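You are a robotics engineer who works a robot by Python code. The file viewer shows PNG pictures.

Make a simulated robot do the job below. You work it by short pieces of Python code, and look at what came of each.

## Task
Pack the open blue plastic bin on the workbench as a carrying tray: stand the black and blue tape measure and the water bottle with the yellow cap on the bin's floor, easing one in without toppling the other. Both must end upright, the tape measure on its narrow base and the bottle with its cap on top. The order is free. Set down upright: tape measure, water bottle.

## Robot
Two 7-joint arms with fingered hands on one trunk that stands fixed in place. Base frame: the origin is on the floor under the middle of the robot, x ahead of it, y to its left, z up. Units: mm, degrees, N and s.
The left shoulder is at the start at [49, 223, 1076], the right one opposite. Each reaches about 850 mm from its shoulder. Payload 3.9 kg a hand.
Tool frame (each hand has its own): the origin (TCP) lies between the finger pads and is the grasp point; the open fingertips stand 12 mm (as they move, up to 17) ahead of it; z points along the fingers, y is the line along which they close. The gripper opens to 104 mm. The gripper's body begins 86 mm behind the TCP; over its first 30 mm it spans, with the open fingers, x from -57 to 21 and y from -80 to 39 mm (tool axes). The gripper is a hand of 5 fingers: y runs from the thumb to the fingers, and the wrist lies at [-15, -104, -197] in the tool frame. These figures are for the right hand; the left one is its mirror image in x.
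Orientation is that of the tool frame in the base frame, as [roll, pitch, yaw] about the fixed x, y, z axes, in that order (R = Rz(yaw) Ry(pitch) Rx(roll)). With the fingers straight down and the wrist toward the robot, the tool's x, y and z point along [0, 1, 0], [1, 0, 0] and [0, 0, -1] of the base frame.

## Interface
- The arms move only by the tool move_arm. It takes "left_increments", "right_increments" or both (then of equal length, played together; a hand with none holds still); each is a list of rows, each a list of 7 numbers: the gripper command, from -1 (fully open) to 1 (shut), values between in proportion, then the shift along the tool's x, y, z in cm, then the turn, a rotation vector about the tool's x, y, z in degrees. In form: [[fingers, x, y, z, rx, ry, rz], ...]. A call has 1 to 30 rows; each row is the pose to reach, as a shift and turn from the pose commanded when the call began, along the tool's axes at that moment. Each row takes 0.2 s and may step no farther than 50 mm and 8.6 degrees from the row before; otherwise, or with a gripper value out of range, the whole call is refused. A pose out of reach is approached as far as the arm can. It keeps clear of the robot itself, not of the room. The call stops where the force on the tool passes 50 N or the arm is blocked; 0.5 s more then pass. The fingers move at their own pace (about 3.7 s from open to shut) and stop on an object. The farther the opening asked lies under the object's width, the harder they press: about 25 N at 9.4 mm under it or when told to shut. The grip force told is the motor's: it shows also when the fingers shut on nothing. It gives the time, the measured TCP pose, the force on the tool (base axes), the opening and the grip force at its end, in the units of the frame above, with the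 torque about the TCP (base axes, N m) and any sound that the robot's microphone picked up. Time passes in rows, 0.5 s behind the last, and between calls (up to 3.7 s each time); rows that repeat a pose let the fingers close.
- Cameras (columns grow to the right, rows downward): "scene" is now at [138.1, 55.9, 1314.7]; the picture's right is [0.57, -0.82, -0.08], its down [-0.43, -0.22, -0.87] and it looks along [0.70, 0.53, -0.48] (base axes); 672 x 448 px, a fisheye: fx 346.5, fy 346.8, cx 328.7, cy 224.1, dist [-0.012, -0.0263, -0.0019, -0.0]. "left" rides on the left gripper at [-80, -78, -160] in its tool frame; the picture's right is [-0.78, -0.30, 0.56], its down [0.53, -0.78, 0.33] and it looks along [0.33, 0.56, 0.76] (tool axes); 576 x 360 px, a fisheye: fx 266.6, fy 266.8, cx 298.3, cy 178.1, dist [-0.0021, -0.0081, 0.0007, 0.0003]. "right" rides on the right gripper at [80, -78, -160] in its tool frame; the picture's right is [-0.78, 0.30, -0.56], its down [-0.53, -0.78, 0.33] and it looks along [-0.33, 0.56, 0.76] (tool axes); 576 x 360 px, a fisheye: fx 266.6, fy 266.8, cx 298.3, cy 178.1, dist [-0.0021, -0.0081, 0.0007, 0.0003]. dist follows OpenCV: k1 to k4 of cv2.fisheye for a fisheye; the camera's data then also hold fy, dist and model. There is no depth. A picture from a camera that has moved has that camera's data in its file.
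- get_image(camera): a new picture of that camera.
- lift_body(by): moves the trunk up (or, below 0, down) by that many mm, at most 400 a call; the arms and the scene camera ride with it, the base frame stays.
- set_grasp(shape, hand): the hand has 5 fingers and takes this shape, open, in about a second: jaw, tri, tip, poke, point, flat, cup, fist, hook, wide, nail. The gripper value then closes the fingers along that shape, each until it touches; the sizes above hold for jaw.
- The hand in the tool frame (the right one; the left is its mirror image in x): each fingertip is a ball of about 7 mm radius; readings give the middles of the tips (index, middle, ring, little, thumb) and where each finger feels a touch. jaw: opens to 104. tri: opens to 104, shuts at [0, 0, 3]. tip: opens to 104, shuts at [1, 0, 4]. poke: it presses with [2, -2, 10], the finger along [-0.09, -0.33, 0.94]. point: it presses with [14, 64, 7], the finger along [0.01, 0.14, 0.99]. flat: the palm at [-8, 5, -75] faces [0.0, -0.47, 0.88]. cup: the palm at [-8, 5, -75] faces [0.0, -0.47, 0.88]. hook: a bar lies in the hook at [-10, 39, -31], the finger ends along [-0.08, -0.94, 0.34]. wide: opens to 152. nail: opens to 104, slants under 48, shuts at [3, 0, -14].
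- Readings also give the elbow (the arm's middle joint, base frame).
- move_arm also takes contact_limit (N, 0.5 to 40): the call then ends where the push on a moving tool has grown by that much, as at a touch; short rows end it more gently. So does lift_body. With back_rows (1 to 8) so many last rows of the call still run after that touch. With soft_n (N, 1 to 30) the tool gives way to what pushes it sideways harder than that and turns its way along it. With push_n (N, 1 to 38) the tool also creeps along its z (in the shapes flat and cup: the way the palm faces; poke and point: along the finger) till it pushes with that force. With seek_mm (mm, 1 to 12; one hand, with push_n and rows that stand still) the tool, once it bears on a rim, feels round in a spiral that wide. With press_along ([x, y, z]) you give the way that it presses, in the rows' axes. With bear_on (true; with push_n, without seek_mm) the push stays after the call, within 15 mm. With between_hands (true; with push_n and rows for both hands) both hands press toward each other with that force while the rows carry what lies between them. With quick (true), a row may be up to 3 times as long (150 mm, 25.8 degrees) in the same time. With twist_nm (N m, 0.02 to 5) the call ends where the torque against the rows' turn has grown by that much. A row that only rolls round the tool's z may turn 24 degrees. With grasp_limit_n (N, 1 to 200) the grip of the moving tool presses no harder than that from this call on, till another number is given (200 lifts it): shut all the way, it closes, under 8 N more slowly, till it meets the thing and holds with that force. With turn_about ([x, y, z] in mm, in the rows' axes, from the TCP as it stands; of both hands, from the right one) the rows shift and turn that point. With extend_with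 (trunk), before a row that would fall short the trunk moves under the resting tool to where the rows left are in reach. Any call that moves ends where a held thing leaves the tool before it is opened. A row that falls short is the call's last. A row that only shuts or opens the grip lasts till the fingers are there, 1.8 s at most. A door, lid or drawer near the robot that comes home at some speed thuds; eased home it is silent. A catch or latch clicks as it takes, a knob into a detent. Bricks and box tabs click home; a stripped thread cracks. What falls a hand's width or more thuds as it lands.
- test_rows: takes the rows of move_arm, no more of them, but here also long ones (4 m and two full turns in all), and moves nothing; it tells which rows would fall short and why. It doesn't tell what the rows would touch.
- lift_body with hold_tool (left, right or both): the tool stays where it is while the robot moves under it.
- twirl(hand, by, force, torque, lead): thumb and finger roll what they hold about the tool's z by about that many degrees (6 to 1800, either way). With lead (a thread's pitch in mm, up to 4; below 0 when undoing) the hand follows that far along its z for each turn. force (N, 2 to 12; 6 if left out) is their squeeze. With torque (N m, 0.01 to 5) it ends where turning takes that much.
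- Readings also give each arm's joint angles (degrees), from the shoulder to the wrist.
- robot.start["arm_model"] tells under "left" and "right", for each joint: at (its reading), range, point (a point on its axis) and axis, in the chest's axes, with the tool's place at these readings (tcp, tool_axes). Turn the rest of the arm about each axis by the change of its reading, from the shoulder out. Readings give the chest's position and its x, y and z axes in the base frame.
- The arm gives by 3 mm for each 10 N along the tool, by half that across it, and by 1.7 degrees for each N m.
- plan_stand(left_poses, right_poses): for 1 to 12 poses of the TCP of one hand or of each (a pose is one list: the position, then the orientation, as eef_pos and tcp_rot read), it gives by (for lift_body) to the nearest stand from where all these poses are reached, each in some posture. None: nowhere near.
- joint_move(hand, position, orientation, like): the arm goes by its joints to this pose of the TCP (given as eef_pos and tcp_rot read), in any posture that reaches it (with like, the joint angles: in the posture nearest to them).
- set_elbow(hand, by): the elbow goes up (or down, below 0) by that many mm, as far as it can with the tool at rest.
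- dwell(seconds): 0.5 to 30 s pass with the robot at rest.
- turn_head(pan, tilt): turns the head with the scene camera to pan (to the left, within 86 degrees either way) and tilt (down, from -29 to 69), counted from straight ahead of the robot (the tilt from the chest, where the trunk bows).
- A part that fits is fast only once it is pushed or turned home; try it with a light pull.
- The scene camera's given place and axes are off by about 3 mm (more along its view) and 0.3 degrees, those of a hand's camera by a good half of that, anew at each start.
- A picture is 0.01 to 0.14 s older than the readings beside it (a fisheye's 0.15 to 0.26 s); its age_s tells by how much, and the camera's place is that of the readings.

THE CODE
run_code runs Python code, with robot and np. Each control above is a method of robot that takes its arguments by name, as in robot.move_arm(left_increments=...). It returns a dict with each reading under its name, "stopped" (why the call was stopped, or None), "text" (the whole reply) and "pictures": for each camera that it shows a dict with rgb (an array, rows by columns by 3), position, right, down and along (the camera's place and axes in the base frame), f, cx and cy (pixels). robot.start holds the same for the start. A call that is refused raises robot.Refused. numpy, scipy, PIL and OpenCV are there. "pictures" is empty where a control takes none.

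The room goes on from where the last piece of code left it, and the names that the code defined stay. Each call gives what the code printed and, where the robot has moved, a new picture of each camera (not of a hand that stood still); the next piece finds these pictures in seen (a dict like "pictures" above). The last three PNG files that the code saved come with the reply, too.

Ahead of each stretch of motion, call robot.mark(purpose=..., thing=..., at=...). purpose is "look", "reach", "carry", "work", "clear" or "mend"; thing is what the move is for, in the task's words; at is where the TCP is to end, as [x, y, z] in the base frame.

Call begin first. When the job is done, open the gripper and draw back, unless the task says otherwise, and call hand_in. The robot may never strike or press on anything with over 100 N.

Request:
begin()

```text
The code runs in /workdir/runs/start0.
time: 0.0
left_eef_pos: [337.2, 503.9, 1155.5]
left_tcp_rot: [-180.0, 0.0, 90.0]
left_ft_force: [-0.3, -0.4, 0.7]
left_wrist_torque: [0.03, 0.0, 0.04]
left_width: 103.5
left_grasp_force: 0.0
left_shape: jaw
left_fingertips: [[-6.1, 57.8, 3.3], [11.1, 59.6, 3.8], [27.0, 59.6, 0.0], [42.5, 57.1, -18.5], [-0.1, -58.7, 1.1]]
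left_joint angles: [48.1, 113.4, -5.7, 98.1, 112.8, -84.9, 5.2]
left_elbow: [-21.2, 525.8, 1187.0]
right_eef_pos: [436.7, 13.8, 1192.7]
right_tcp_rot: [179.9, 0.1, 90.0]
right_ft_force: [-1.0, -0.2, 0.5]
right_wrist_torque: [0.05, -0.02, 0.0]
right_width: 104.0
right_grasp_force: 0.0
right_shape: jaw
right_fingertips: [[5.9, 58.3, 3.0], [-11.0, 58.6, 4.1], [-28.3, 59.3, 0.1], [-43.3, 57.3, -18.9], [0.5, -58.9, 2.4]]
right_joint angles: [130.9, 12.6, -70.3, 89.4, -94.1, 108.7, -104.5]
right_elbow: [317.5, -274.9, 1256.3]
trunk travel left (down, up): [-198.0, 194.0]
chest position: [9.4, 1.6, 1080.0]
chest axes: [[0.9909, -0.0005, -0.1347], [0.0002, 1.0, -0.0022], [0.1347, 0.0021, 0.9909]]
head pan, tilt: [34.9, 22.2]
at 0 s; pictures: scene, right, left
```

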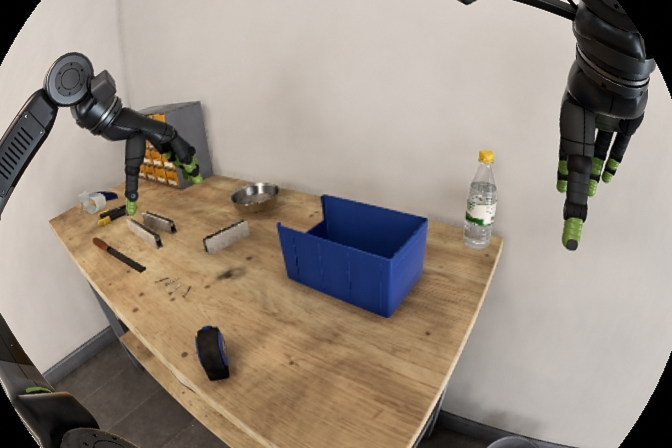

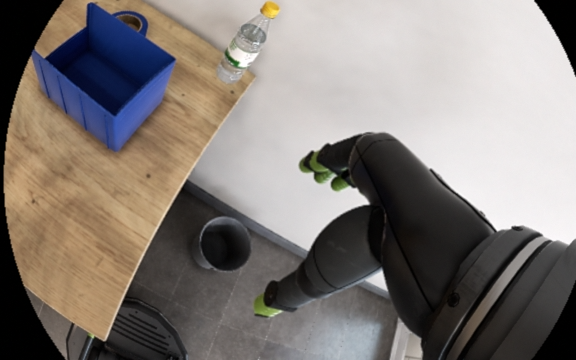

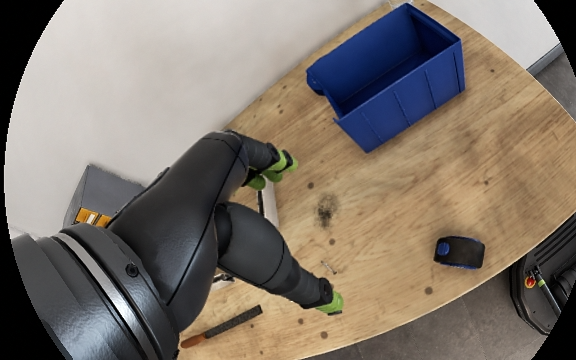

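```python
import numpy as np, cv2, json
from PIL import Image
S=robot.start
print(S.keys())
for k,v in S['pictures'].items():
    print(k,{a:(b if a!='rgb' else b.shape) for a,b in v.items()})
    Image.fromarray(v['rgb']).resize((v['rgb'].shape[1]*2,v['rgb'].shape[0]*2),Image.LANCZOS).save(f'{k}0.png')
print(S['arm_model'])
print([a for a in dir(robot) if not a.startswith('_')])
```

```text
dict_keys(['stopped', 'text', 'time', 'left_eef_pos', 'left_tcp_rot', 'left_ft_force', 'left_wrist_torque', 'left_width', 'left_grasp_force', 'left_shape', 'left_fingertips', 'left_joint angles', 'left_elbow', 'right_eef_pos', 'right_tcp_rot', 'right_ft_force', 'right_wrist_torque', 'right_width', 'right_grasp_force', 'right_shape', 'right_fingertips', 'right_joint angles', 'right_elbow', 'trunk travel left (down, up)', 'chest position', 'chest axes', 'head pan, tilt', 'pictures', 'arm_model'])
scene {'position': array([ 138.1,   55.9, 1314.7]), 'right': array([ 0.5668, -0.8204, -0.0753]), 'down': array([-0.4322, -0.2183, -0.8749]), 'along': array([ 0.7014,  0.5284, -0.4784]), 'f': 346.5, 'cx': 328.7, 'cy': 224.1, 'fy': 346.8, 'dist': array([-0.012 , -0.0263, -0.0019, -0.    ]), 'model': 'fisheye', 'age_s': 0.192, 'rgb': (448, 672, 3)}
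right {'position': array([ 359.6,   95.3, 1353.6]), 'right': array([ 0.2949, -0.7757,  0.5579]), 'down': array([-0.7776, -0.5342, -0.3316]), 'along': array([ 0.5553, -0.3361, -0.7607]), 'f': 266.6, 'cx': 298.3, 'cy': 178.1, 'fy': 266.8, 'dist': array([-0.0021, -0.0081,  0.0007,  0.0003]), 'model': 'fisheye', 'age_s': 0.208, 'rgb': (360, 576, 3)}
left {'position': array([ 259.4,  422.8, 1313.7]), 'right': array([-0.2966, -0.7756, -0.5573]), 'down': array([-0.7761,  0.5358, -0.3327]), 'along': array([ 0.5566,  0.3339, -0.7608]), 'f': 266.6, 'cx': 298.3, 'cy': 178.1, 'fy': 266.8, 'dist': array([-0.0021, -0.0081,  0.0007,  0.0003]), 'model': 'fisheye', 'age_s': 0.19, 'rgb': (360, 576, 3)}
{'left': {'at': [48.12, 113.39, -5.71, 98.13, 112.82, -84.94, 5.17], 'range': [[-66.0, 170.0], [-23.0, 147.0], [-147.0, 147.0], [2.0, 144.0], [-164.0, 164.0], [-115.0, 115.0], [-172.0, 172.0]], 'point': [[39.5, 151.2, 0.9], [39.4, 220.7, 1.0], [10.4, 310.9, 27.3], [-42.9, 522.0, 102.1], [27.5, 531.4, 170.8], [185.2, 512.5, 301.5], [223.9, 512.7, 262.4]], 'axis': [[0.0003, -1.0, -0.0021], [0.6673, -0.0014, 0.7448], [0.2959, -0.9172, -0.2669], [0.6136, 0.3966, -0.6828], [-0.7666, 0.0918, -0.6356], [-0.0634, -0.9957, -0.0674], [-0.7041, -0.0032, 0.7101]], 'slides': [False, False, False, False, False, False, False], 'tcp': [315.3, 498.3, 120.1], 'tool_axes': [[-0.0006, 1.0, 0.0039], [0.9908, 0.0001, 0.135], [0.135, 0.0039, -0.9908]]}, 'right': {'at': [130.94, 12.62, -70.35, 89.37, -94.1, 108.7, -104.5], 'range': [[-66.0, 170.0], [-23.0, 147.0], [-147.0, 147.0], [2.0, 144.0], [-164.0, 164.0], [-115.0, 115.0], [-172.0, 172.0]], 'point': [[39.6, -155.9, 0.2], [39.6, -225.4, 0.1], [112.0, -246.9, 62.9], [279.7, -278.9, 217.3], [288.9, -194.9, 268.5], [277.1, -6.6, 350.3], [315.8, -6.5, 311.2]], 'axis':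 [[0.0003, -1.0, -0.0021], [0.6555, 0.0018, -0.7552], [0.737, -0.2196, 0.6392], [-0.6727, -0.3298, 0.6623], [-0.0573, 0.9157, 0.3977], [-0.6877, 0.2526, -0.6806], [0.7039, 0.0025, -0.7103]], 'slides': [False, False, False, False, False, False, False], 'tcp': [407.2, 9.0, 169.0], 'tool_axes': [[-0.0002, 1.0, 0.0033], [0.9909, -0.0003, 0.1346], [0.1346, 0.0033, -0.9909]]}}
['Refused', 'start']
at 0 s; pictures: scene0.png, right0.png, left0.png
```

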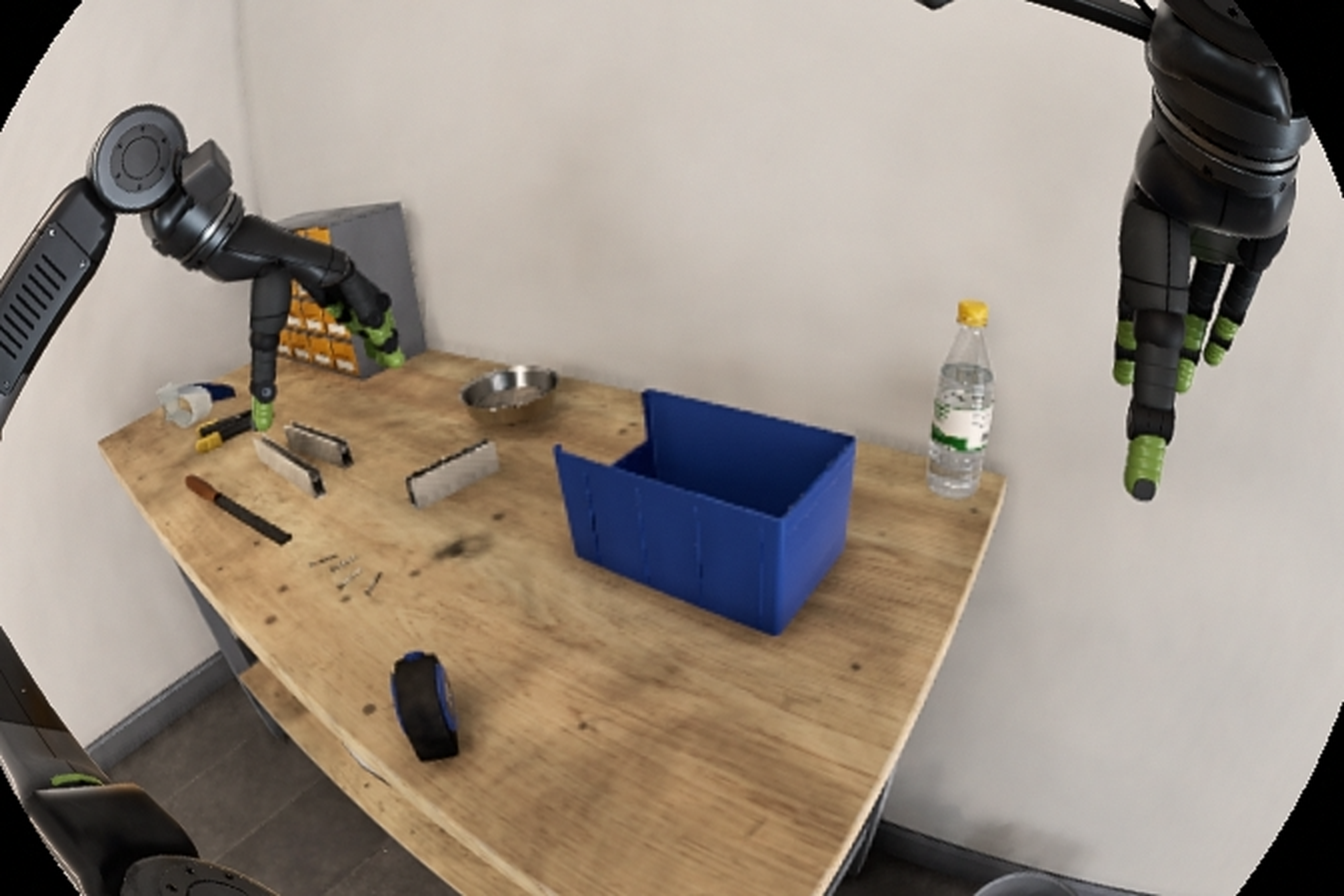

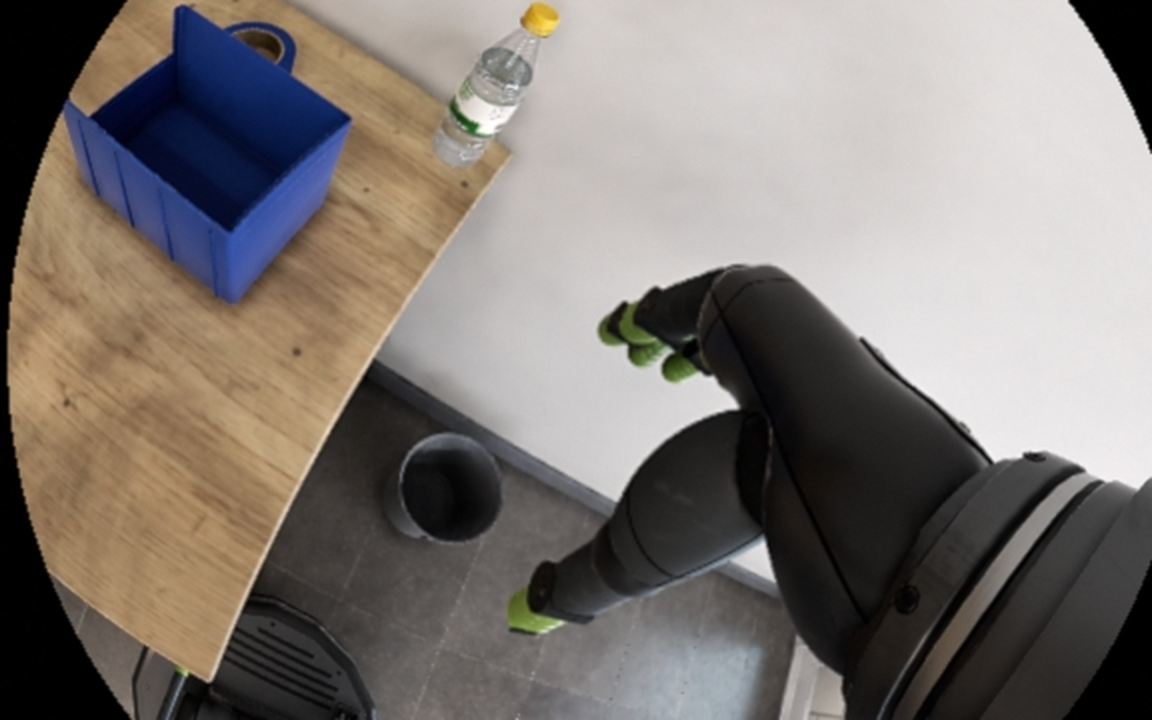

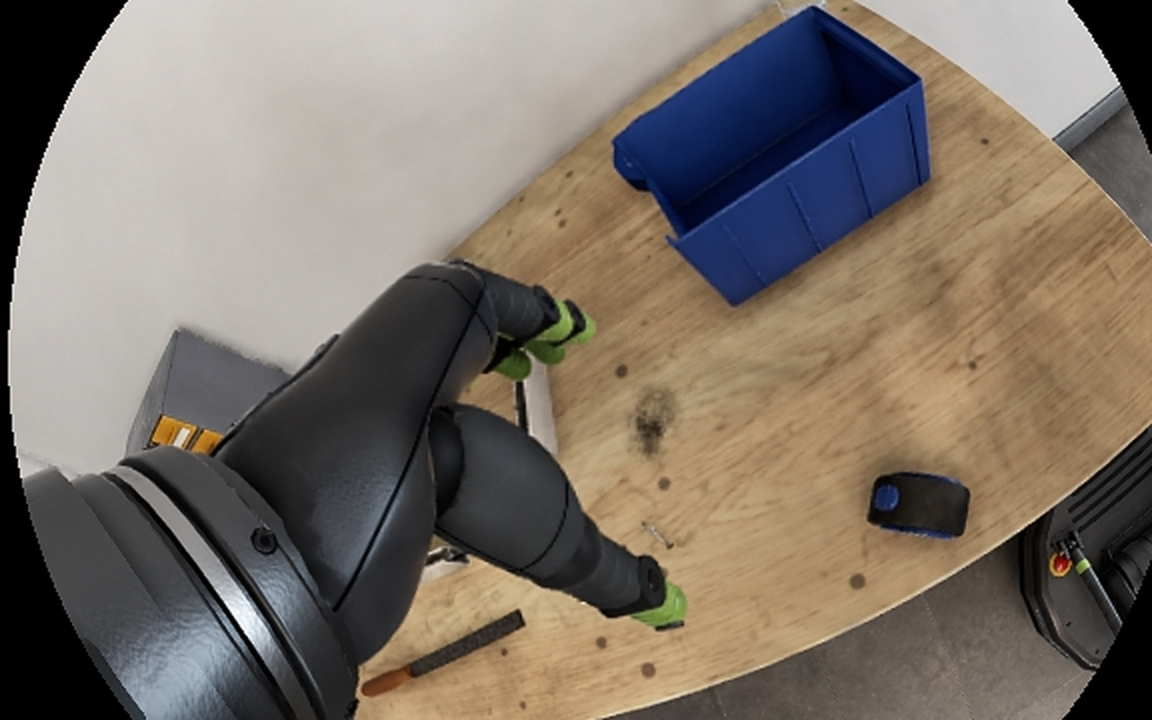

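```python
from scipy.spatial.transform import Rotation as Rot
from scipy.optimize import least_squares
P0=S['pictures']
def ray(c,u,v):
    K=np.array([[c['f'],0,c['cx']],[0,c['fy'],c['cy']],[0,0,1.]])
    x=(u-c['cx'])/c['f']; y=(v-c['cy'])/c['fy']
    td=np.hypot(x,y); k=c['dist']; t=td
    for _ in range(30):
        f=t*(1+k[0]*t**2+k[1]*t**4+k[2]*t**6+k[3]*t**8)-td
        df=1+3*k[0]*t**2+5*k[1]*t**4+7*k[2]*t**6+9*k[3]*t**8
        t-=f/df
    s=np.sin(t)/td if td>1e-9 else 1
    d=x*s*np.array(c['right'])+y*s*np.array(c['down'])+np.cos(t)*np.array(c['along'])
    return np.array(c['position'],float),d/np.linalg.norm(d)
def proj(c,p):
    p=np.atleast_2d(p)-np.array(c['position'])
    x=p@c['right'];y=p@c['down'];z=p@c['along']
    r=np.hypot(x,y);t=np.arctan2(r,z);k=c['dist']
    td=t*(1+k[0]*t**2+k[1]*t**4+k[2]*t**6+k[3]*t**8)
    return np.stack([c['cx']+c['f']*td*x/r,c['cy']+c['fy']*td*y/r],1)
def tri(*obs):
    A=np.zeros((3,3));b=np.zeros(3);rs=[]
    for c,u,v in obs:
        o,d=ray(c,u,v);M=np.eye(3)-np.outer(d,d);A+=M;b+=M@o;rs.append((o,d))
    p=np.linalg.solve(A,b)
    return p.round(1),[round(float(np.linalg.norm(np.cross(p-o,d))),1) for o,d in rs]
def onz(c,u,v,z):
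    o,d=ray(c,u,v);return (o+d*(z-o[2])/d[2]).round(1)
def crop(c,box,s,name,pts=None,gamma=1.0,grid=10):
    x0,y0,x1,y1=box
    im=c['rgb'][y0:y1,x0:x1]
    im=(255*(im/255.)**gamma).astype(np.uint8)
    im=cv2.resize(im,None,fx=s,fy=s,interpolation=cv2.INTER_CUBIC)
    if grid:
        for x in range((x0//grid+1)*grid,x1,grid):
            X=int((x-x0+.5)*s);cv2.line(im,(X,0),(X,8),(255,0,0),1);cv2.putText(im,str(x),(X-12,20),0,0.38,(255,0,0),1)
        for y in range((y0//grid+1)*grid,y1,grid):
            Y=int((y-y0+.5)*s);cv2.line(im,(0,Y),(8,Y),(255,0,0),1);cv2.putText(im,str(y),(10,Y+4),0,0.38,(255,0,0),1)
    if pts is not None:
        for u,v in proj(c,pts):
            cv2.circle(im,(int((u-x0+.5)*s),int((v-y0+.5)*s)),1,(255,0,255),-1)
    Image.fromarray(im).save(name)
crop(P0['scene'],(265,140,515,330),5,'a.png',gamma=0.7)
crop(P0['right'],(20,0,300,170),5,'b.png',gamma=0.7)
crop(P0['left'],(290,0,500,170),6,'c.png',gamma=0.7)
```

```text
at 0 s; pictures: a.png, b.png, c.png
```

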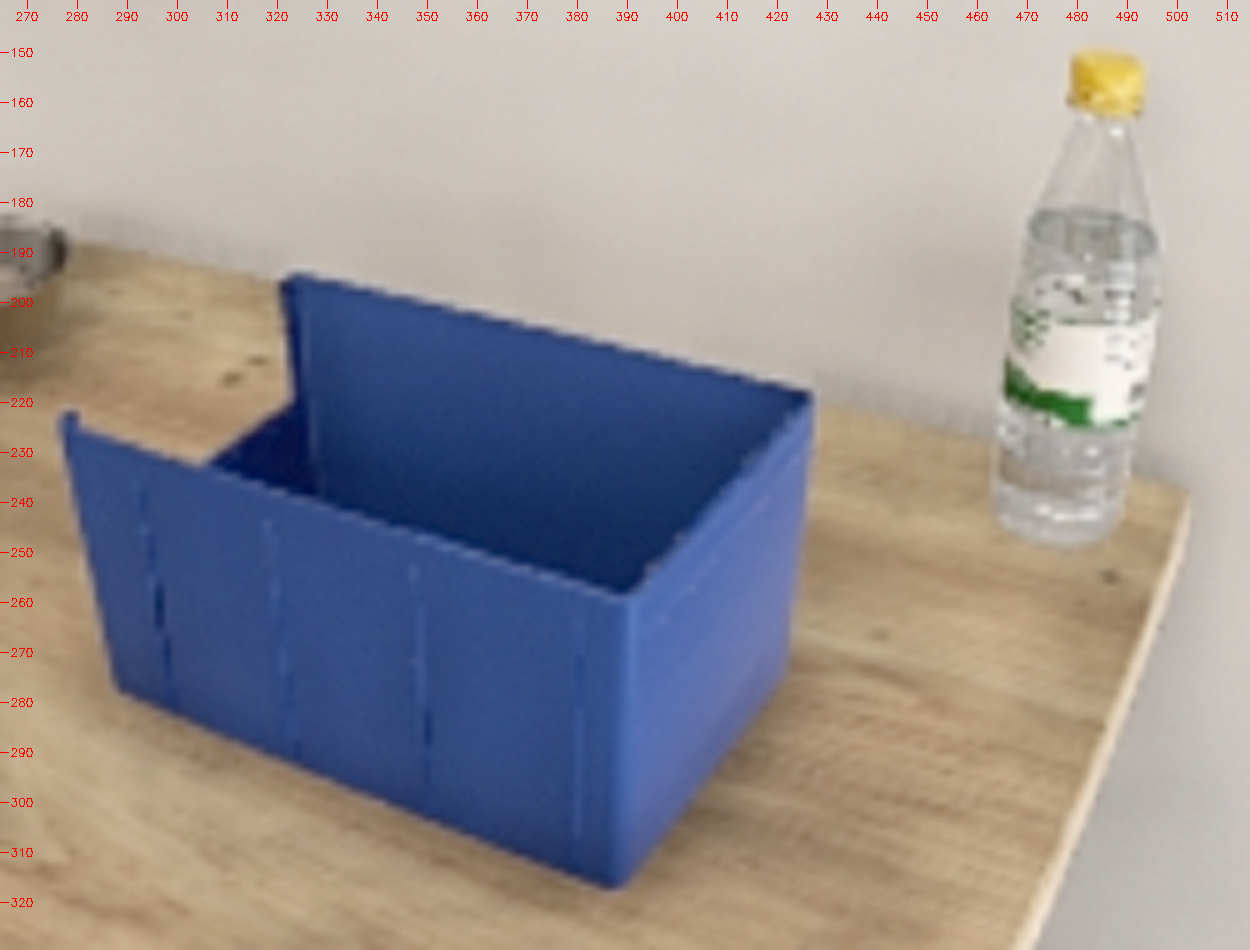

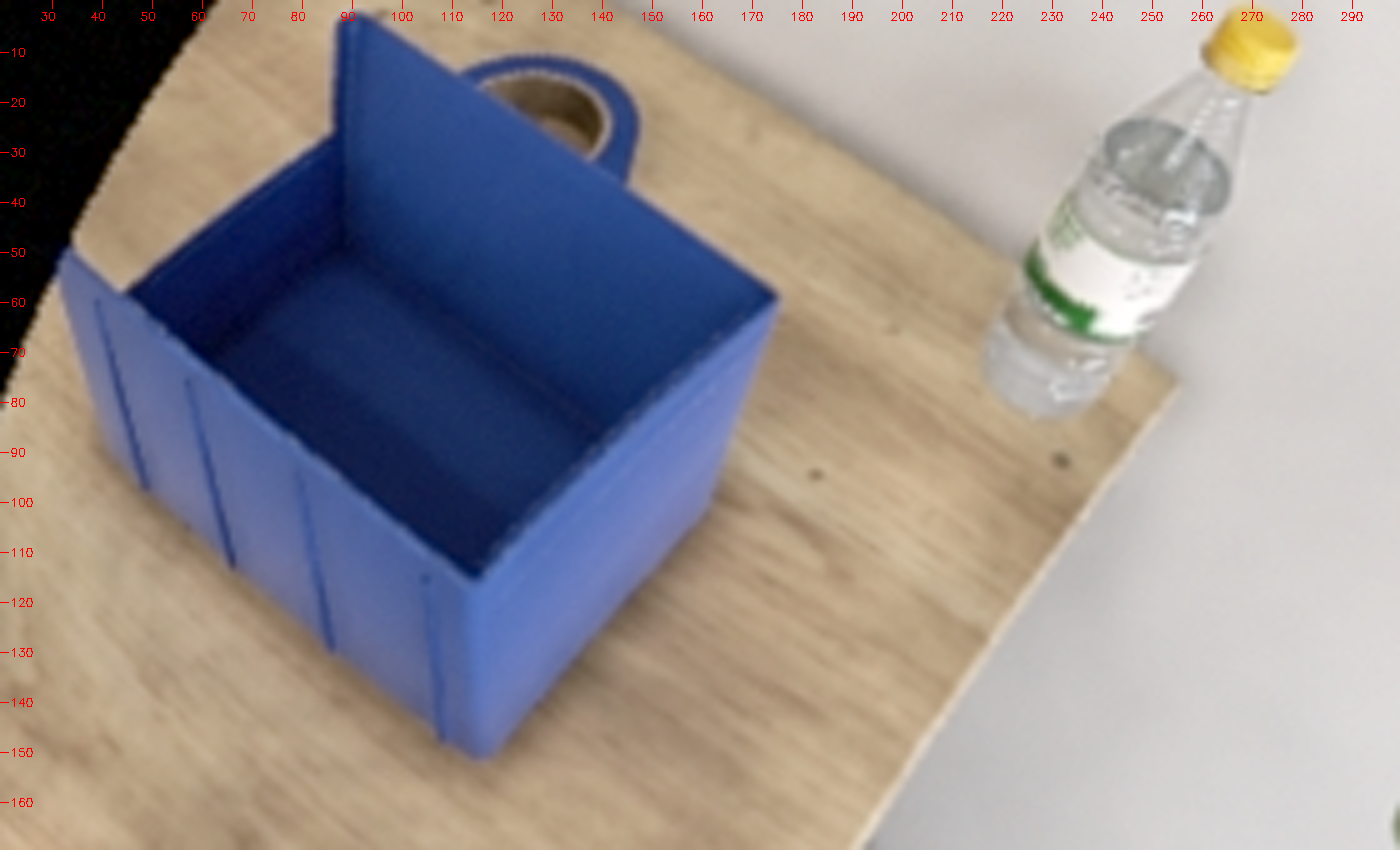

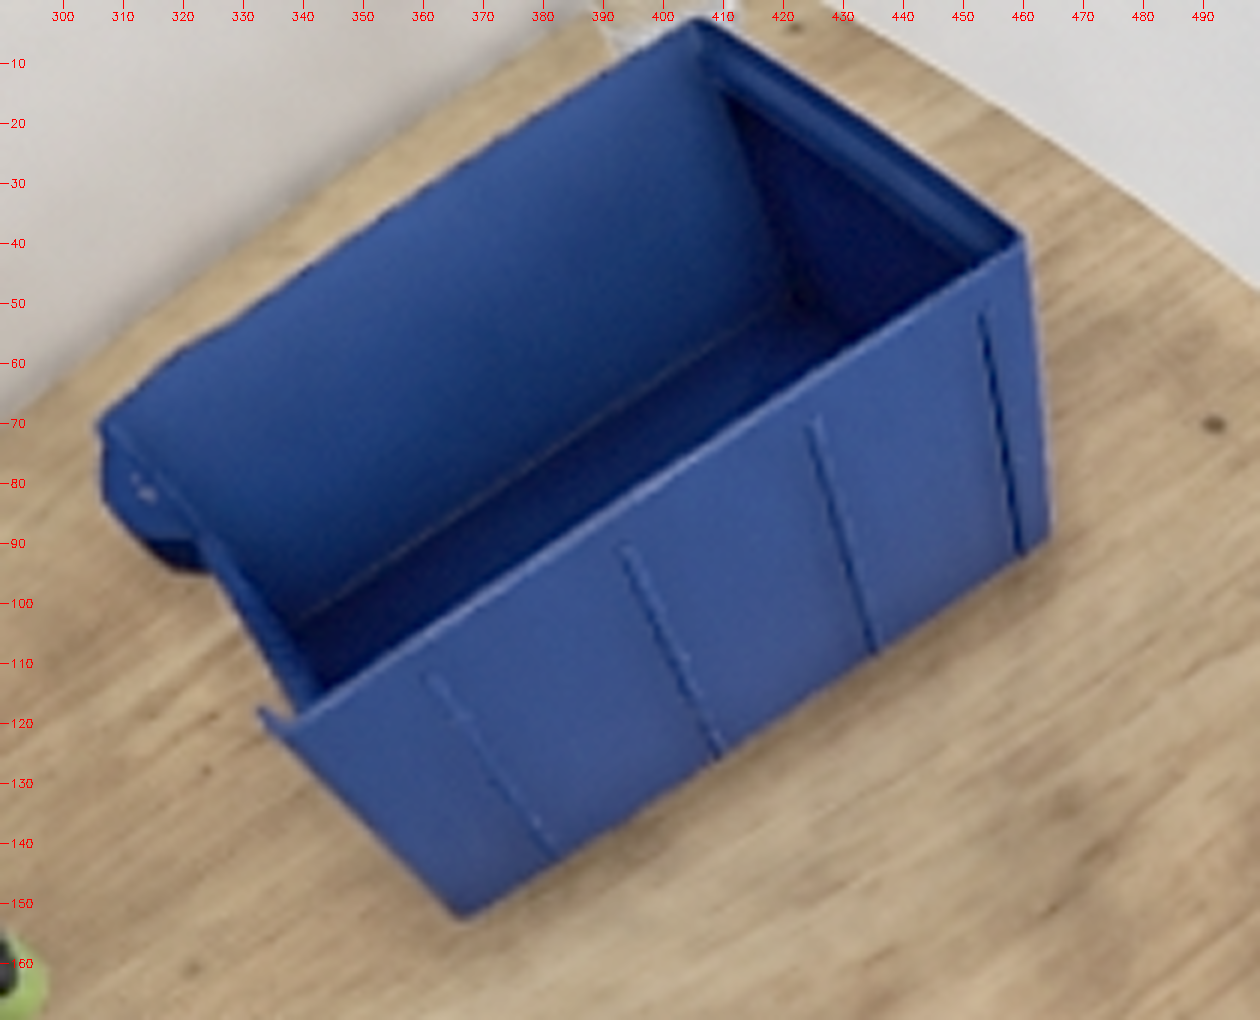

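```python
s,r,l=P0['scene'],P0['right'],P0['left']
print('near right top',tri((s,390,259),(r,114.5,115.5),(l,460,39)))
print('far right top',tri((s,427,218),(r,175,58.5),(l,406,2.5)))
print('near right bot',tri((s,388,317),(r,116,151.5),(l,464.5,89)))
print('near left bot',tri((s,288,277.5),(l,366.5,152.5)))
print('near left top',tri((s,277,224),(l,337,121),(r,31.5,52)))
print('far left top',tri((s,324,194),(l,306,70),(r,91,2)))
print('far right bot',tri((s,422,274),(r,161,102)))
print('knot',tri((s,427.5,333),(r,148.3,175.7),(l,492,70.3)))
print('knot2',tri((s,486.5,255),(r,232,91.7),(l,422,4)))
print('table corner',tri((s,502.5,238),(r,255.5,75.5)))
print('cap',tri((s,486,156.5),(r,269.7,9.7)))
print('captop',tri((s,486.3,152),(r,271,6.5)))
print('knot3',tri((s,184.7,354.3),(l,428.2,290.3)))
print('knot4',tri((s,249,258.2),(l,310.5,185.3)))
print('inner far left floor',tri((r,89,48),(l,336,104)))
crop(s,(175,310,250,395),12,'a.png',gamma=0.55)
crop(l,(415,220,505,285),12,'b.png',gamma=0.55)
```

```text
near right top (array([ 512.1,  233.1, 1026. ]), [1.9, 0.7, 1.8])
far right top (array([ 656.6,  229.9, 1025.5]), [1.7, 0.4, 1.5])
near right bot (array([516.1, 236.1, 902.4]), [3.5, 1.4, 2.7])
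near left bot (array([522.5, 459.1, 901.8]), [1.3, 1.3])
near left top (array([ 517.9,  458.2, 1019.9]), [6.2, 3.4, 8.7])
far left top (array([ 662.6,  458.6, 1024.5]), [2.4, 1.5, 1.0])
far right bot (array([644.7, 226.3, 913.5]), [0.2, 0.2])
knot (array([514.2, 161.8, 901. ]), [2.5, 1.7, 1.9])
knot2 (array([783.6, 125.7, 901.7]), [0.9, 0.9, 0.5])
table corner (array([878.7, 104.8, 899.1]), [0.3, 0.3])
cap (array([ 819.4,  161. , 1106.4]), [0.6, 0.6])
captop (array([ 810.4,  160.5, 1118.5]), [0.2, 0.2])
knot3 (array([263.8, 473.6, 901.5]), [2.6, 2.6])
knot4 (array([533.9, 585.9, 898.5]), [1.7, 1.7])
inner far left floor (array([662.2, 458.6, 901.4]), [2.7, 2.7])
at 0 s; pictures: a.png, b.png
```

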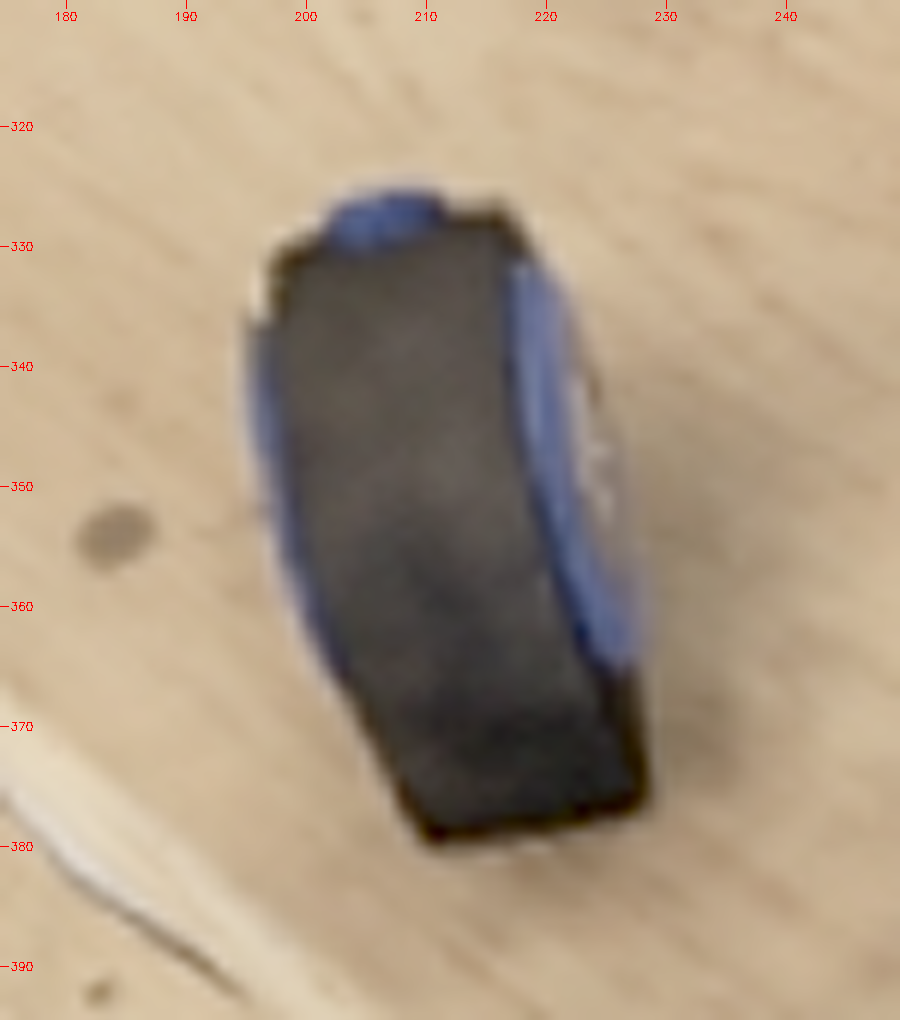

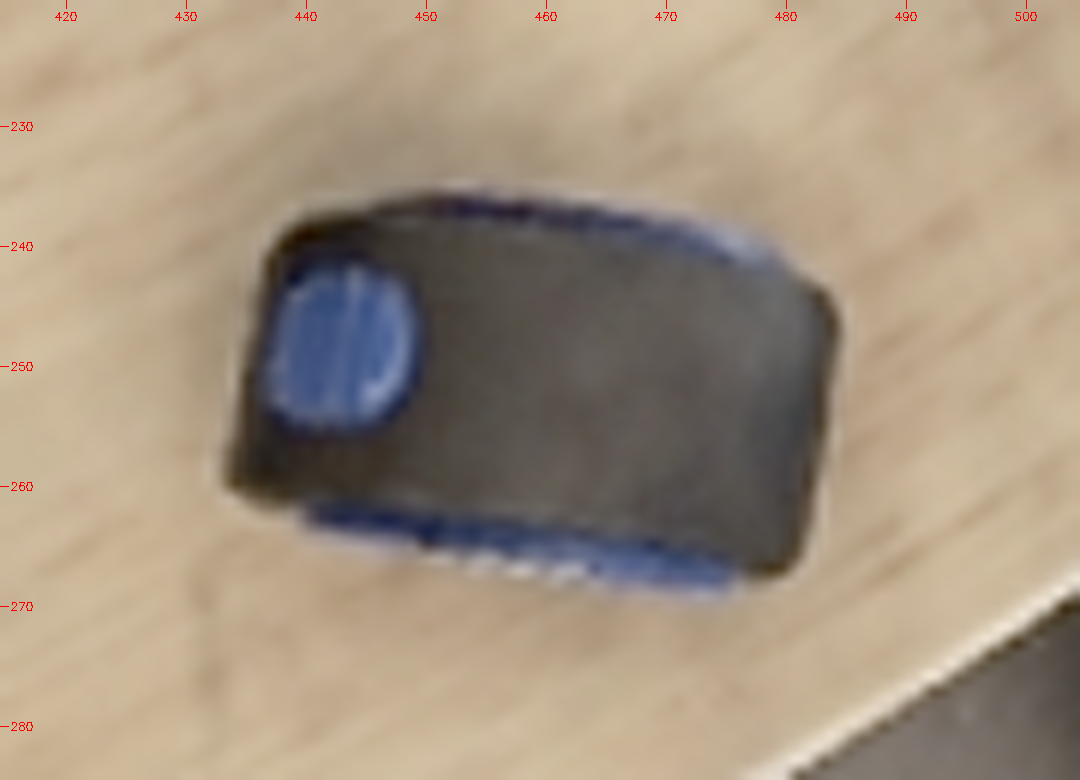

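```python
print('button',tri((s,206.5,327.5),(l,444,248.5)))
print('base corners',onz(s,210,380.3,900),onz(s,228.5,377,900))
for z in (900,935,970):
    print(z,[onz(l,u,v,z) for u,v in [(433.5,260.5),(437,239),(484.7,244.5),(481,267.5),(460,236),(457,267.5)]])
print('bottle base',onz(s,476,242,905),onz(r,229,73,905))
for z in (1100,1106,1112,1118): print(z,onz(s,486,156.5,z),onz(r,269.7,9.7,z))
for u,v in [(463,238),(489.5,241),(465.5,215),(494.5,215),(478.5,157),(493.5,157)]:
    o,d=ray(s,u,v); print(u,v,np.degrees(np.arctan2(d[1],d[0])), (o+d*(815-o[0])/d[0]).round(1))
for u,v in [(216.5,70),(241.5,75),(225,52),(254,59),(260.5,10),(279,10)]:
    o,d=ray(r,u,v); print(u,v,np.degrees(np.arctan2(d[1],d[0])), (o+d*(815-o[0])/d[0]).round(1))
for u,v in [(389.5,3),(392,8),(412.5,2)]:
    o,d=ray(l,u,v); print(u,v,np.degrees(np.arctan2(d[1],d[0])), (o+d*(160-o[1])/d[1]).round(1))
print('table edges',onz(s,49,221,900),onz(s,130,337,900),onz(s,228,447,900),onz(s,416,447,900),onz(r,106,340,900))
print('roll',onz(r,127,24,945))
```

```text
button (array([300.8, 424.9, 964.9]), [2.4, 2.4])
base corners [259.1 396.5 900. ] [282.4 377.7 900. ]
900 [array([298.1, 448.4, 900. ]), array([324.1, 428.9, 900. ]), array([277.5, 369.4, 900. ]), array([251.2, 390. , 900. ]), array([309.2, 396. , 900. ]), array([270.5, 421.7, 900. ])]
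935 [array([294.8, 446.2, 935. ]), array([318.7, 428.4, 935. ]), array([276. , 373.9, 935. ]), array([251.9, 392.7, 935. ]), array([305. , 398.3, 935. ]), array([269.5, 421.8, 935. ])]
970 [array([291.5, 444.1, 970. ]), array([313.2, 427.9, 970. ]), array([274.5, 378.4, 970. ]), array([252.6, 395.5, 970. ]), array([300.8, 400.6, 970. ]), array([268.6, 421.9, 970. ])]
bottle base [821.2 160.5 905. ] [824.2 158.9 905. ]
1100 [ 840.3  164.8 1100. ] [ 831.5  162.1 1100. ]
1106 [ 820.7  161.7 1106. ] [ 820.4  160.5 1106. ]
1112 [ 801.   158.7 1112. ] [ 809.2  158.9 1112. ]
1118 [ 781.4  155.6 1118. ] [ 798.   157.4 1118. ]
463 238 11.31459276917874 [815.  191.3 910.7]
489.5 241 6.158076488707297 [815.  128.9 919.6]
465.5 215 11.396782906961036 [815.  192.3 968.8]
494.5 215 6.0445958700068125 [815.  127.6 984.3]
478.5 157 10.103933893250472 [ 815.   176.5 1103.9]
493.5 157 7.509169261551873 [ 815.   145.1 1109.5]
216.5 70 11.466507557022464 [815.  187.7 898.6]
241.5 75 4.383732142094419 [815.  130.2 931.5]
225 52 11.832058094558322 [815.  190.7 959.5]
254 59 4.051999250912032 [815.  127.6 990.4]
260.5 10 9.803370524537993 [ 815.   174.  1096.9]
279 10 6.2596382763600245 [ 815.   145.3 1119.9]
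389.5 3 -22.0967196619086 [906.7 160.  871.2]
392 8 -22.129405752011394 [905.6 160.  852.1]
412.5 2 -27.463987406599166 [765.  160.  935.9]
table edges [ 238.6 1577.6  900. ] [217.  599.4 900. ] [195.  291.3 900. ] [325.9  92.9 900. ] [233.5  98.9 900. ]
roll [735.8 412.8 945. ]
at 0 s; pictures: none, as the robot has not moved
```

```python
def Rof(rpy): return Rot.from_euler('xyz',rpy,degrees=True).as_matrix()
def rpy(R): return Rot.from_matrix(R).as_euler('xyz',degrees=True)
def Rdown(a):
    a=np.radians(a); y=np.array([np.cos(a),np.sin(a),0]); z=np.array([0,0,-1.]); return np.stack([np.cross(y,z),y,z],1)
def Rside(az,down):
    # left hand, index on top; z toward azimuth az, pitched down
    a=np.radians(az);d=np.radians(down)
    z=np.array([np.cos(a)*np.cos(d),np.sin(a)*np.cos(d),-np.sin(d)]); y=np.array([-np.sin(a),np.cos(a),0])
    return np.stack([np.cross(y,z),y,z],1)
def pose(p,R): return [float(x) for x in p]+[float(x) for x in rpy(R)]
for down in (90,70,60,50,45,40,30,15):
    for az in (-90,-60,-45,-30):
        o=robot.plan_stand(left_poses=[pose([823,160,1106],Rside(az,down))])
        print(down,az,o.get('by'),o['text'][:100].replace('\n',' '))
for a in (-90,-70,0):
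    o=robot.plan_stand(left_poses=[pose([287,412,945],Rdown(-40)),pose([585,400,948],Rdown(a)),pose([585,400,1100],Rdown(a))]);print(a,o)
crop(s,(30,40,230,230),5,'a.png',gamma=0.6)
crop(s,(450,140,520,255),9,'b.png',gamma=1.6)
```

```text
90 -90 None by: None
90 -60 None by: None
90 -45 None by: None
90 -30 None by: None
70 -90 None by: None
70 -60 None by: None
70 -45 None by: None
70 -30 None by: None
60 -90 None by: None
60 -60 None by: None
60 -45 None by: None
60 -30 None by: None
50 -90 None by: None
50 -60 None by: None
50 -45 None by: None
50 -30 None by: None
45 -90 None by: None
45 -60 None by: None
45 -45 None by: None
45 -30 None by: None
40 -90 None by: None
40 -60 None by: None
40 -45 None by: None
40 -30 None by: None
30 -90 None by: None
30 -60 -100.0 by: -100.0
30 -45 -100.0 by: -100.0
30 -30 -100.0 by: -100.0
15 -90 None by: None
15 -60 -100.0 by: -100.0
15 -45 -100.0 by: -100.0
15 -30 -100.0 by: -100.0
-90 {'stopped': None, 'text': 'by: None', 'by': None, 'pictures': {}}
-70 {'stopped': None, 'text': 'by: None', 'by': None, 'pictures': {}}
0 {'stopped': None, 'text': 'by: 100.0', 'by': 100.0, 'pictures': {}}
at 0 s; pictures: scene, a.png, b.png
```

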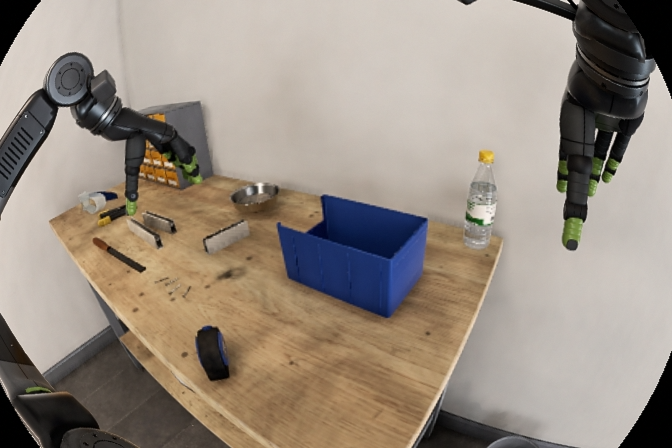

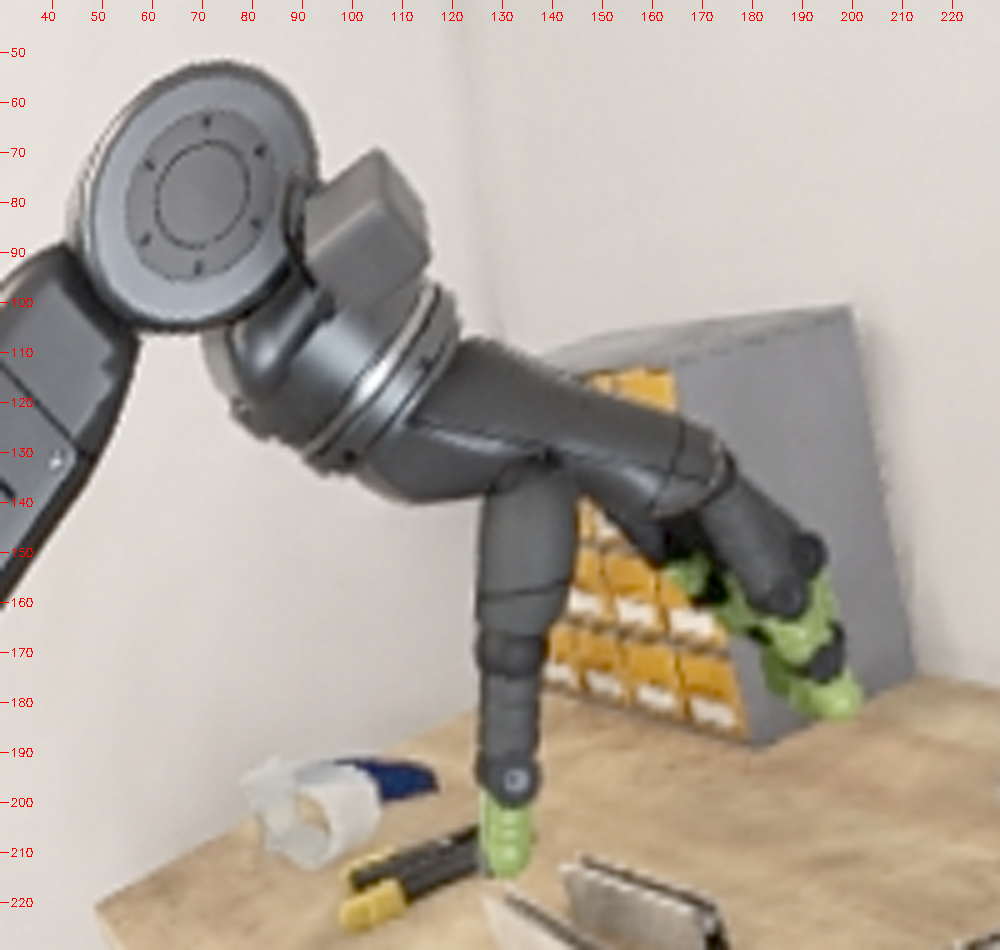

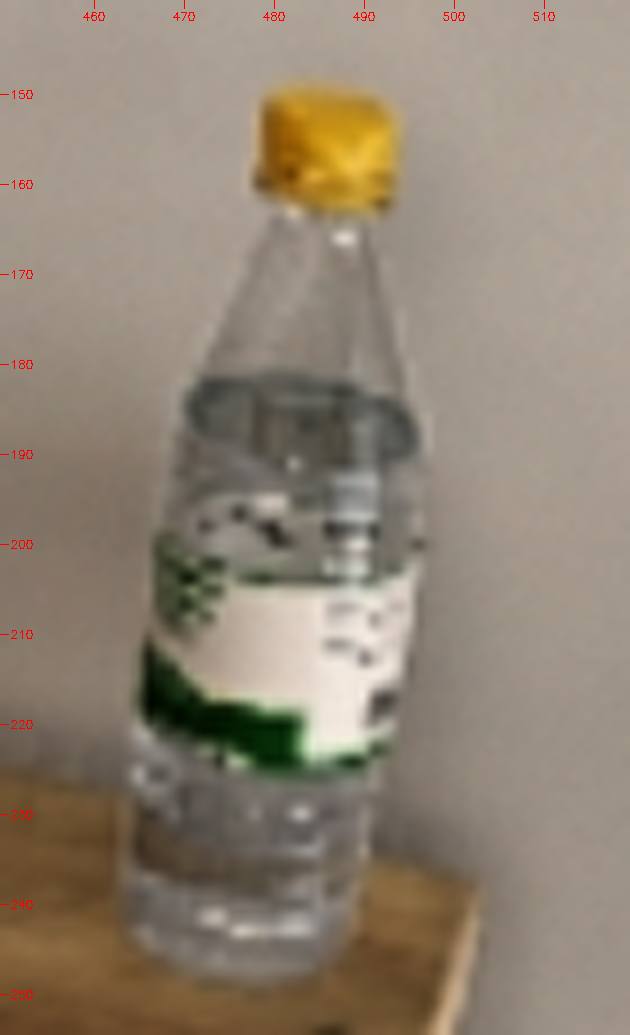

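```python
AM=S['arm_model']
def chest(st): 
    return np.array(st['chest position'],float),np.array(st['chest axes'],float).T
def fk(q,st,hand='left'):
    m=AM[hand]; R=np.eye(3); t=np.zeros(3); pts=[]
    for i in range(7):
        p=np.array(m['point'][i]); a=np.array(m['axis'][i]); a=a/np.linalg.norm(a)
        pts.append(R@p+t)
        Ri=Rot.from_rotvec(a*np.radians(q[i]-m['at'][i])).as_matrix()
        t=t+R@(p-Ri@p); R=R@Ri
    c,C=chest(st)
    return c+C@(R@np.array(m['tcp'])+t), C@R@np.array(m['tool_axes']).T, np.array([c+C@p for p in pts])
p,R,pts=fk(S['left_joint angles'],S);print(p,rpy(R),pts.round())
for q4 in (2,10,20,30,45,60,90,120,144):
    q=list(S['left_joint angles']);q[3]=q4;_,_,pp=fk(q,S);print(q4,np.linalg.norm(pp[5]-pp[1]))
def rows_to(p0,R0,poses,g):
    out=[]
    for i,(p,R) in enumerate(poses):
        gi=g[i] if hasattr(g,'__len__') else g
        out.append([float(gi)]+[float(x) for x in R0.T@(np.array(p,float)-p0)/10]+[float(x) for x in Rot.from_matrix(R0.T@R).as_rotvec(degrees=True)])
    return out
pL=np.array(S['left_eef_pos']);RL=Rof(S['left_tcp_rot'])
print(robot.test_rows(left_increments=rows_to(pL,RL,[([287,412,1030],Rdown(-40)),([287,412,945],Rdown(-40)),([300,412,1090],Rdown(-40)),([585,400,1100],Rdown(0)),([585,400,948],Rdown(0))],0))['text'])
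for down,az in [(0,-33),(15,-35),(20,-35),(30,-40),(40,-40),(45,-42)]:
    print(down,az,robot.test_rows(left_increments=rows_to(pL,RL,[([600,350,1150],Rside(az,down)),([823,160,1106],Rside(az,down)),([760,180,1250],Rside(az,down)),([587,300,1250],Rside(az,down)),([587,300,1106],Rside(az,down))],0))['text'])
# hand outline
for nm,u,v,xx in [('thumb tip',130,212,0),('thumb ip outer',124.5,195,0),('thumb mcp outer',124.5,170,0),('thumb base outer',126,140,0),('palm heel',110,140,0),('flange',93,134,10),('wristlow',76,122,15),('idx mcp',177,131,-6),('idx pip',192,158,-6),('idx dip',198,170,-6),('idx tip',202,180,-6),('mid pip',195,150,11)]:
    o,d=ray(s,u,v);o=RL.T@(o-pL);d=RL.T@d;print(nm,(o+d*(xx-o[0])/d[0]).round())
```

```text
[ 338.27376416  500.17676611 1155.59210108] [ 1.79939469e+02 -9.08433289e-02  9.00516264e+01] [[  49.  153. 1075.]
 [  49.  222. 1075.]
 [  23.  313. 1105.]
 [ -19.  524. 1186.]
 [  60.  533. 1244.]
 [ 234.  515. 1353.]
 [ 267.  515. 1309.]]
2 630.7363285859129
10 631.2264643586624
20 627.522788116361
30 619.051380877116
45 597.5564815043185
60 565.8584419240742
90 474.2045199083847
120 350.4094184967523
144 234.02104599431615
every row is in reach
left fingertips at the last pose, as now bent (base frame): [[644.0, 392.0, 945.0], [645.0, 409.0, 944.0], [646.0, 426.0, 948.0], [643.0, 441.0, 967.0], [527.0, 398.0, 946.0]]
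0 -33 every row is in reach
left fingertips at the last pose, as now bent (base frame): [[622.0, 345.0, 1112.0], [623.0, 346.0, 1095.0], [621.0, 349.0, 1078.0], [603.0, 356.0, 1063.0], [557.0, 248.0, 1106.0]]
15 -35 left hand would fall short: row 2, 3 (row 2: joint 1, 2 at its end (1 is at the shoulder); short by 46.0 mm and 0.0 degrees; another posture of the arm reaches the last pose; with extend_with the robot looks for a place from which the rows are in reach)
left fingertips at the last pose, as now bent (base frame): [[625.0, 343.0, 1111.0], [622.0, 346.0, 1095.0], [616.0, 352.0, 1079.0], [596.0, 362.0, 1070.0], [556.0, 249.0, 1106.0]]
20 -35 left hand would fall short: row 2, 3 (row 2: joint 1, 2 at its end (1 is at the shoulder); short by 50.0 mm and 0.0 degrees; another posture of the arm reaches the last pose; with extend_with the robot looks for a place from which the rows are in reach)
left fingertips at the last pose, as now bent (base frame): [[625.0, 343.0, 1111.0], [622.0, 347.0, 1095.0], [614.0, 353.0, 1080.0], [594.0, 364.0, 1072.0], [556.0, 249.0, 1106.0]]
30 -40 left hand would fall short: row 2, 3 (row 2: joint 1, 2 at its end (1 is at the shoulder); short by 56.0 mm and 0.0 degrees; another posture of the arm reaches the last pose; with extend_with the robot looks for a place from which the rows are in reach)
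left fingertips at the last pose, as now bent (base frame): [[629.0, 339.0, 1110.0], [624.0, 345.0, 1095.0], [616.0, 353.0, 1082.0], [595.0, 366.0, 1079.0], [551.0, 252.0, 1105.0]]
40 -40 left hand would fall short: row 2, 3, 4 (row 2: joint 1, 2 at its end (1 is at the shoulder); short by 81.0 mm and 0.0 degrees; another posture of the arm reaches the last pose; with extend_with the robot looks for a place from which the rows are in reach)
left fingertips at the last pose, as now bent (base frame): [[630.0, 339.0, 1109.0], [623.0, 346.0, 1095.0], [613.0, 356.0, 1085.0], [592.0, 369.0, 1086.0], [551.0, 252.0, 1105.0]]
45 -42 left hand would fall short: row 2, 3, 4 (row 2: joint 2 at its end (1 is at the shoulder); short by 94.0 mm and 0.0 degrees; another posture of the arm reaches the last pose; with extend_with the robot looks for a place from which the rows are in reach)
left fingertips at the last pose, as now bent (base frame): [[631.0, 337.0, 1108.0], [624.0, 345.0, 1096.0], [613.0, 356.0, 1086.0], [593.0, 370.0, 1089.0], [549.0, 253.0, 1105.0]]
thumb tip [  0. -53.   6.]
thumb ip outer [  0. -53. -20.]
thumb mcp outer [  0. -43. -52.]
thumb base outer [  0. -30. -90.]
palm heel [  0. -53. -98.]
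flange [  10.  -72. -113.]
wristlow [  15.  -91. -137.]
idx mcp [ -6.  49. -78.]
idx pip [ -6.  65. -31.]
idx dip [-6. 71. -9.]
idx tip [-6. 74.  9.]
mid pip [ 11.  84. -36.]
at 0 s; pictures: scene
```

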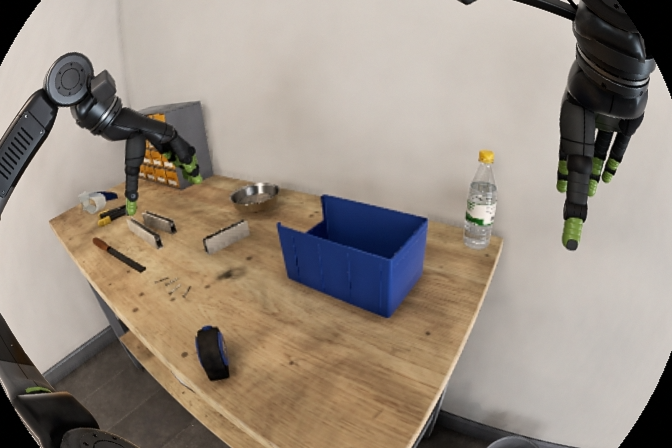

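```python
tape_seq=[([286,410,1030],Rdown(-38)),([286,410,946],Rdown(-38)),([330,410,1085],Rdown(-30)),([585,400,1095],Rdown(0)),([585,400,949],Rdown(0)),([585,400,1090],Rdown(0))]
for down,az in [(0,-33),(15,-35),(25,-37),(30,-40),(40,-40)]:
    Rb=Rside(az,down); pb=np.array([823,160,1103.])
    seq=tape_seq+[(pb-90*Rb[:,2],Rb),(pb,Rb),([760,190,1250],Rb),([587,300,1250],Rb),([587,300,1106],Rb)]
    print(down,az,robot.test_rows(left_increments=rows_to(pL,RL,seq,0))['text'].split('\n')[0])
lo,hi=np.array(AM['left']['range']).T
def ik_all(p,R,st,n=60,seed=0):
    rng=np.random.default_rng(seed);sol=[]
    for _ in range(n):
        q0=lo+(hi-lo)*rng.uniform(.1,.9,7)
        def f(q):
            a,B,_=fk(q,st);return np.r_[a-p,300*Rot.from_matrix(B@R.T).as_rotvec()]
        o=least_squares(f,q0,bounds=(lo,hi),max_nfev=40)
        if o.cost<0.5: sol.append((o.x,fk(o.x,st)[2][3]))
    sol.sort(key=lambda a:a[1][2]);return sol
for nm,(p,R) in [('tape',tape_seq[1]),('bin',tape_seq[4]),('bottle',([823,160,1103],Rside(-37,25))),('bottle place',([587,300,1106],Rside(-37,25)))]:
    print(nm)
    for q,e in ik_all(np.array(p,float),R,S,14): print('  ',q.round(),e.round())
```

```text
0 -33 every row is in reach
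15 -35 every row is in reach
25 -37 every row is in reach
30 -40 every row is in reach
40 -40 every row is in reach
tape
   [   0.   54.   56.  127.   96. -111.  -17.] [ 37. 497. 897.]
   [ -7.  57.  59. 127. -81. 105. 163.] [ 16. 506. 914.]
   [-29.  62.  71. 127. -76.  92. 160.] [-28. 521. 963.]
   [121. 115. -91. 127. 110. -79. -24.] [ -63.  527. 1026.]
   [-59.  65.  90. 127. -70.  79. 156.] [ -64.  527. 1027.]
   [ 63. 125. -57. 127. -49.  51. 138.] [ -87.  501. 1183.]
   [ 24. 146. -50. 127.   5.  36.  88.] [ -14.  417. 1332.]
   [ 166.    8.  118.  127. -119.  -64. -144.] [ 178.  288. 1370.]
bin
   [  60.   37.   -5.   89.   38. -101.    3.] [268. 419. 930.]
   [ 69.  55. -32.  89.  59. -86.  17.] [228. 485. 995.]
   [ 70.  57. -35.  89.  60. -85.  18.] [ 225.  489. 1001.]
   [  73.   59.  -41.   89. -117.   82. -161.] [ 220.  496. 1015.]
   [105.  66. -87.  89.  78. -66.  25.] [ 199.  514. 1095.]
   [-27. 136.  13.  89. 119. -29.  18.] [ 201.  446. 1260.]
bottle
   [  82.  -13.   18.   57.  161.   57. -112.] [ 362.  155. 1005.]
   [ 84.  11. -31.  57.  13. -59.  99.] [ 367.  276. 1018.]
   [ 87. -22.  40.  57. -31. -52.  56.] [ 355.  112. 1032.]
   [106.  24. -86.  57.  42. -46. 128.] [ 353.  336. 1120.]
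   [ 111.   24.  -98.   57. -133.   43.  -47.] [ 349.  336. 1144.]
   [ 120.   21. -119.   57.   57.  -35.  143.] [ 341.  322. 1186.]
bottle place
   [  59.   52.  -17.  118. -143.   81.  -72.] [223. 475. 960.]
   [  69.   63.  -35.  118. -139.   72.  -61.] [ 195.  510. 1016.]
   [  80.   68.  -49.  118. -137.   67.  -55.] [ 181.  521. 1047.]
   [ 83.  69. -53. 118.  43. -66. 126.] [ 179.  523. 1054.]
   [ 85.  70. -55. 118.  43. -66. 127.] [ 177.  524. 1057.]
   [ 88.  70. -59. 118.  44. -65. 128.] [ 175.  525. 1065.]
   [  90.   71.  -61.  118. -136.   64.  -51.] [ 173.  526. 1068.]
   [155. -22. 138. 118. -45. -51. -42.] [ 228.  111. 1327.]
at 0 s; pictures: scene
```

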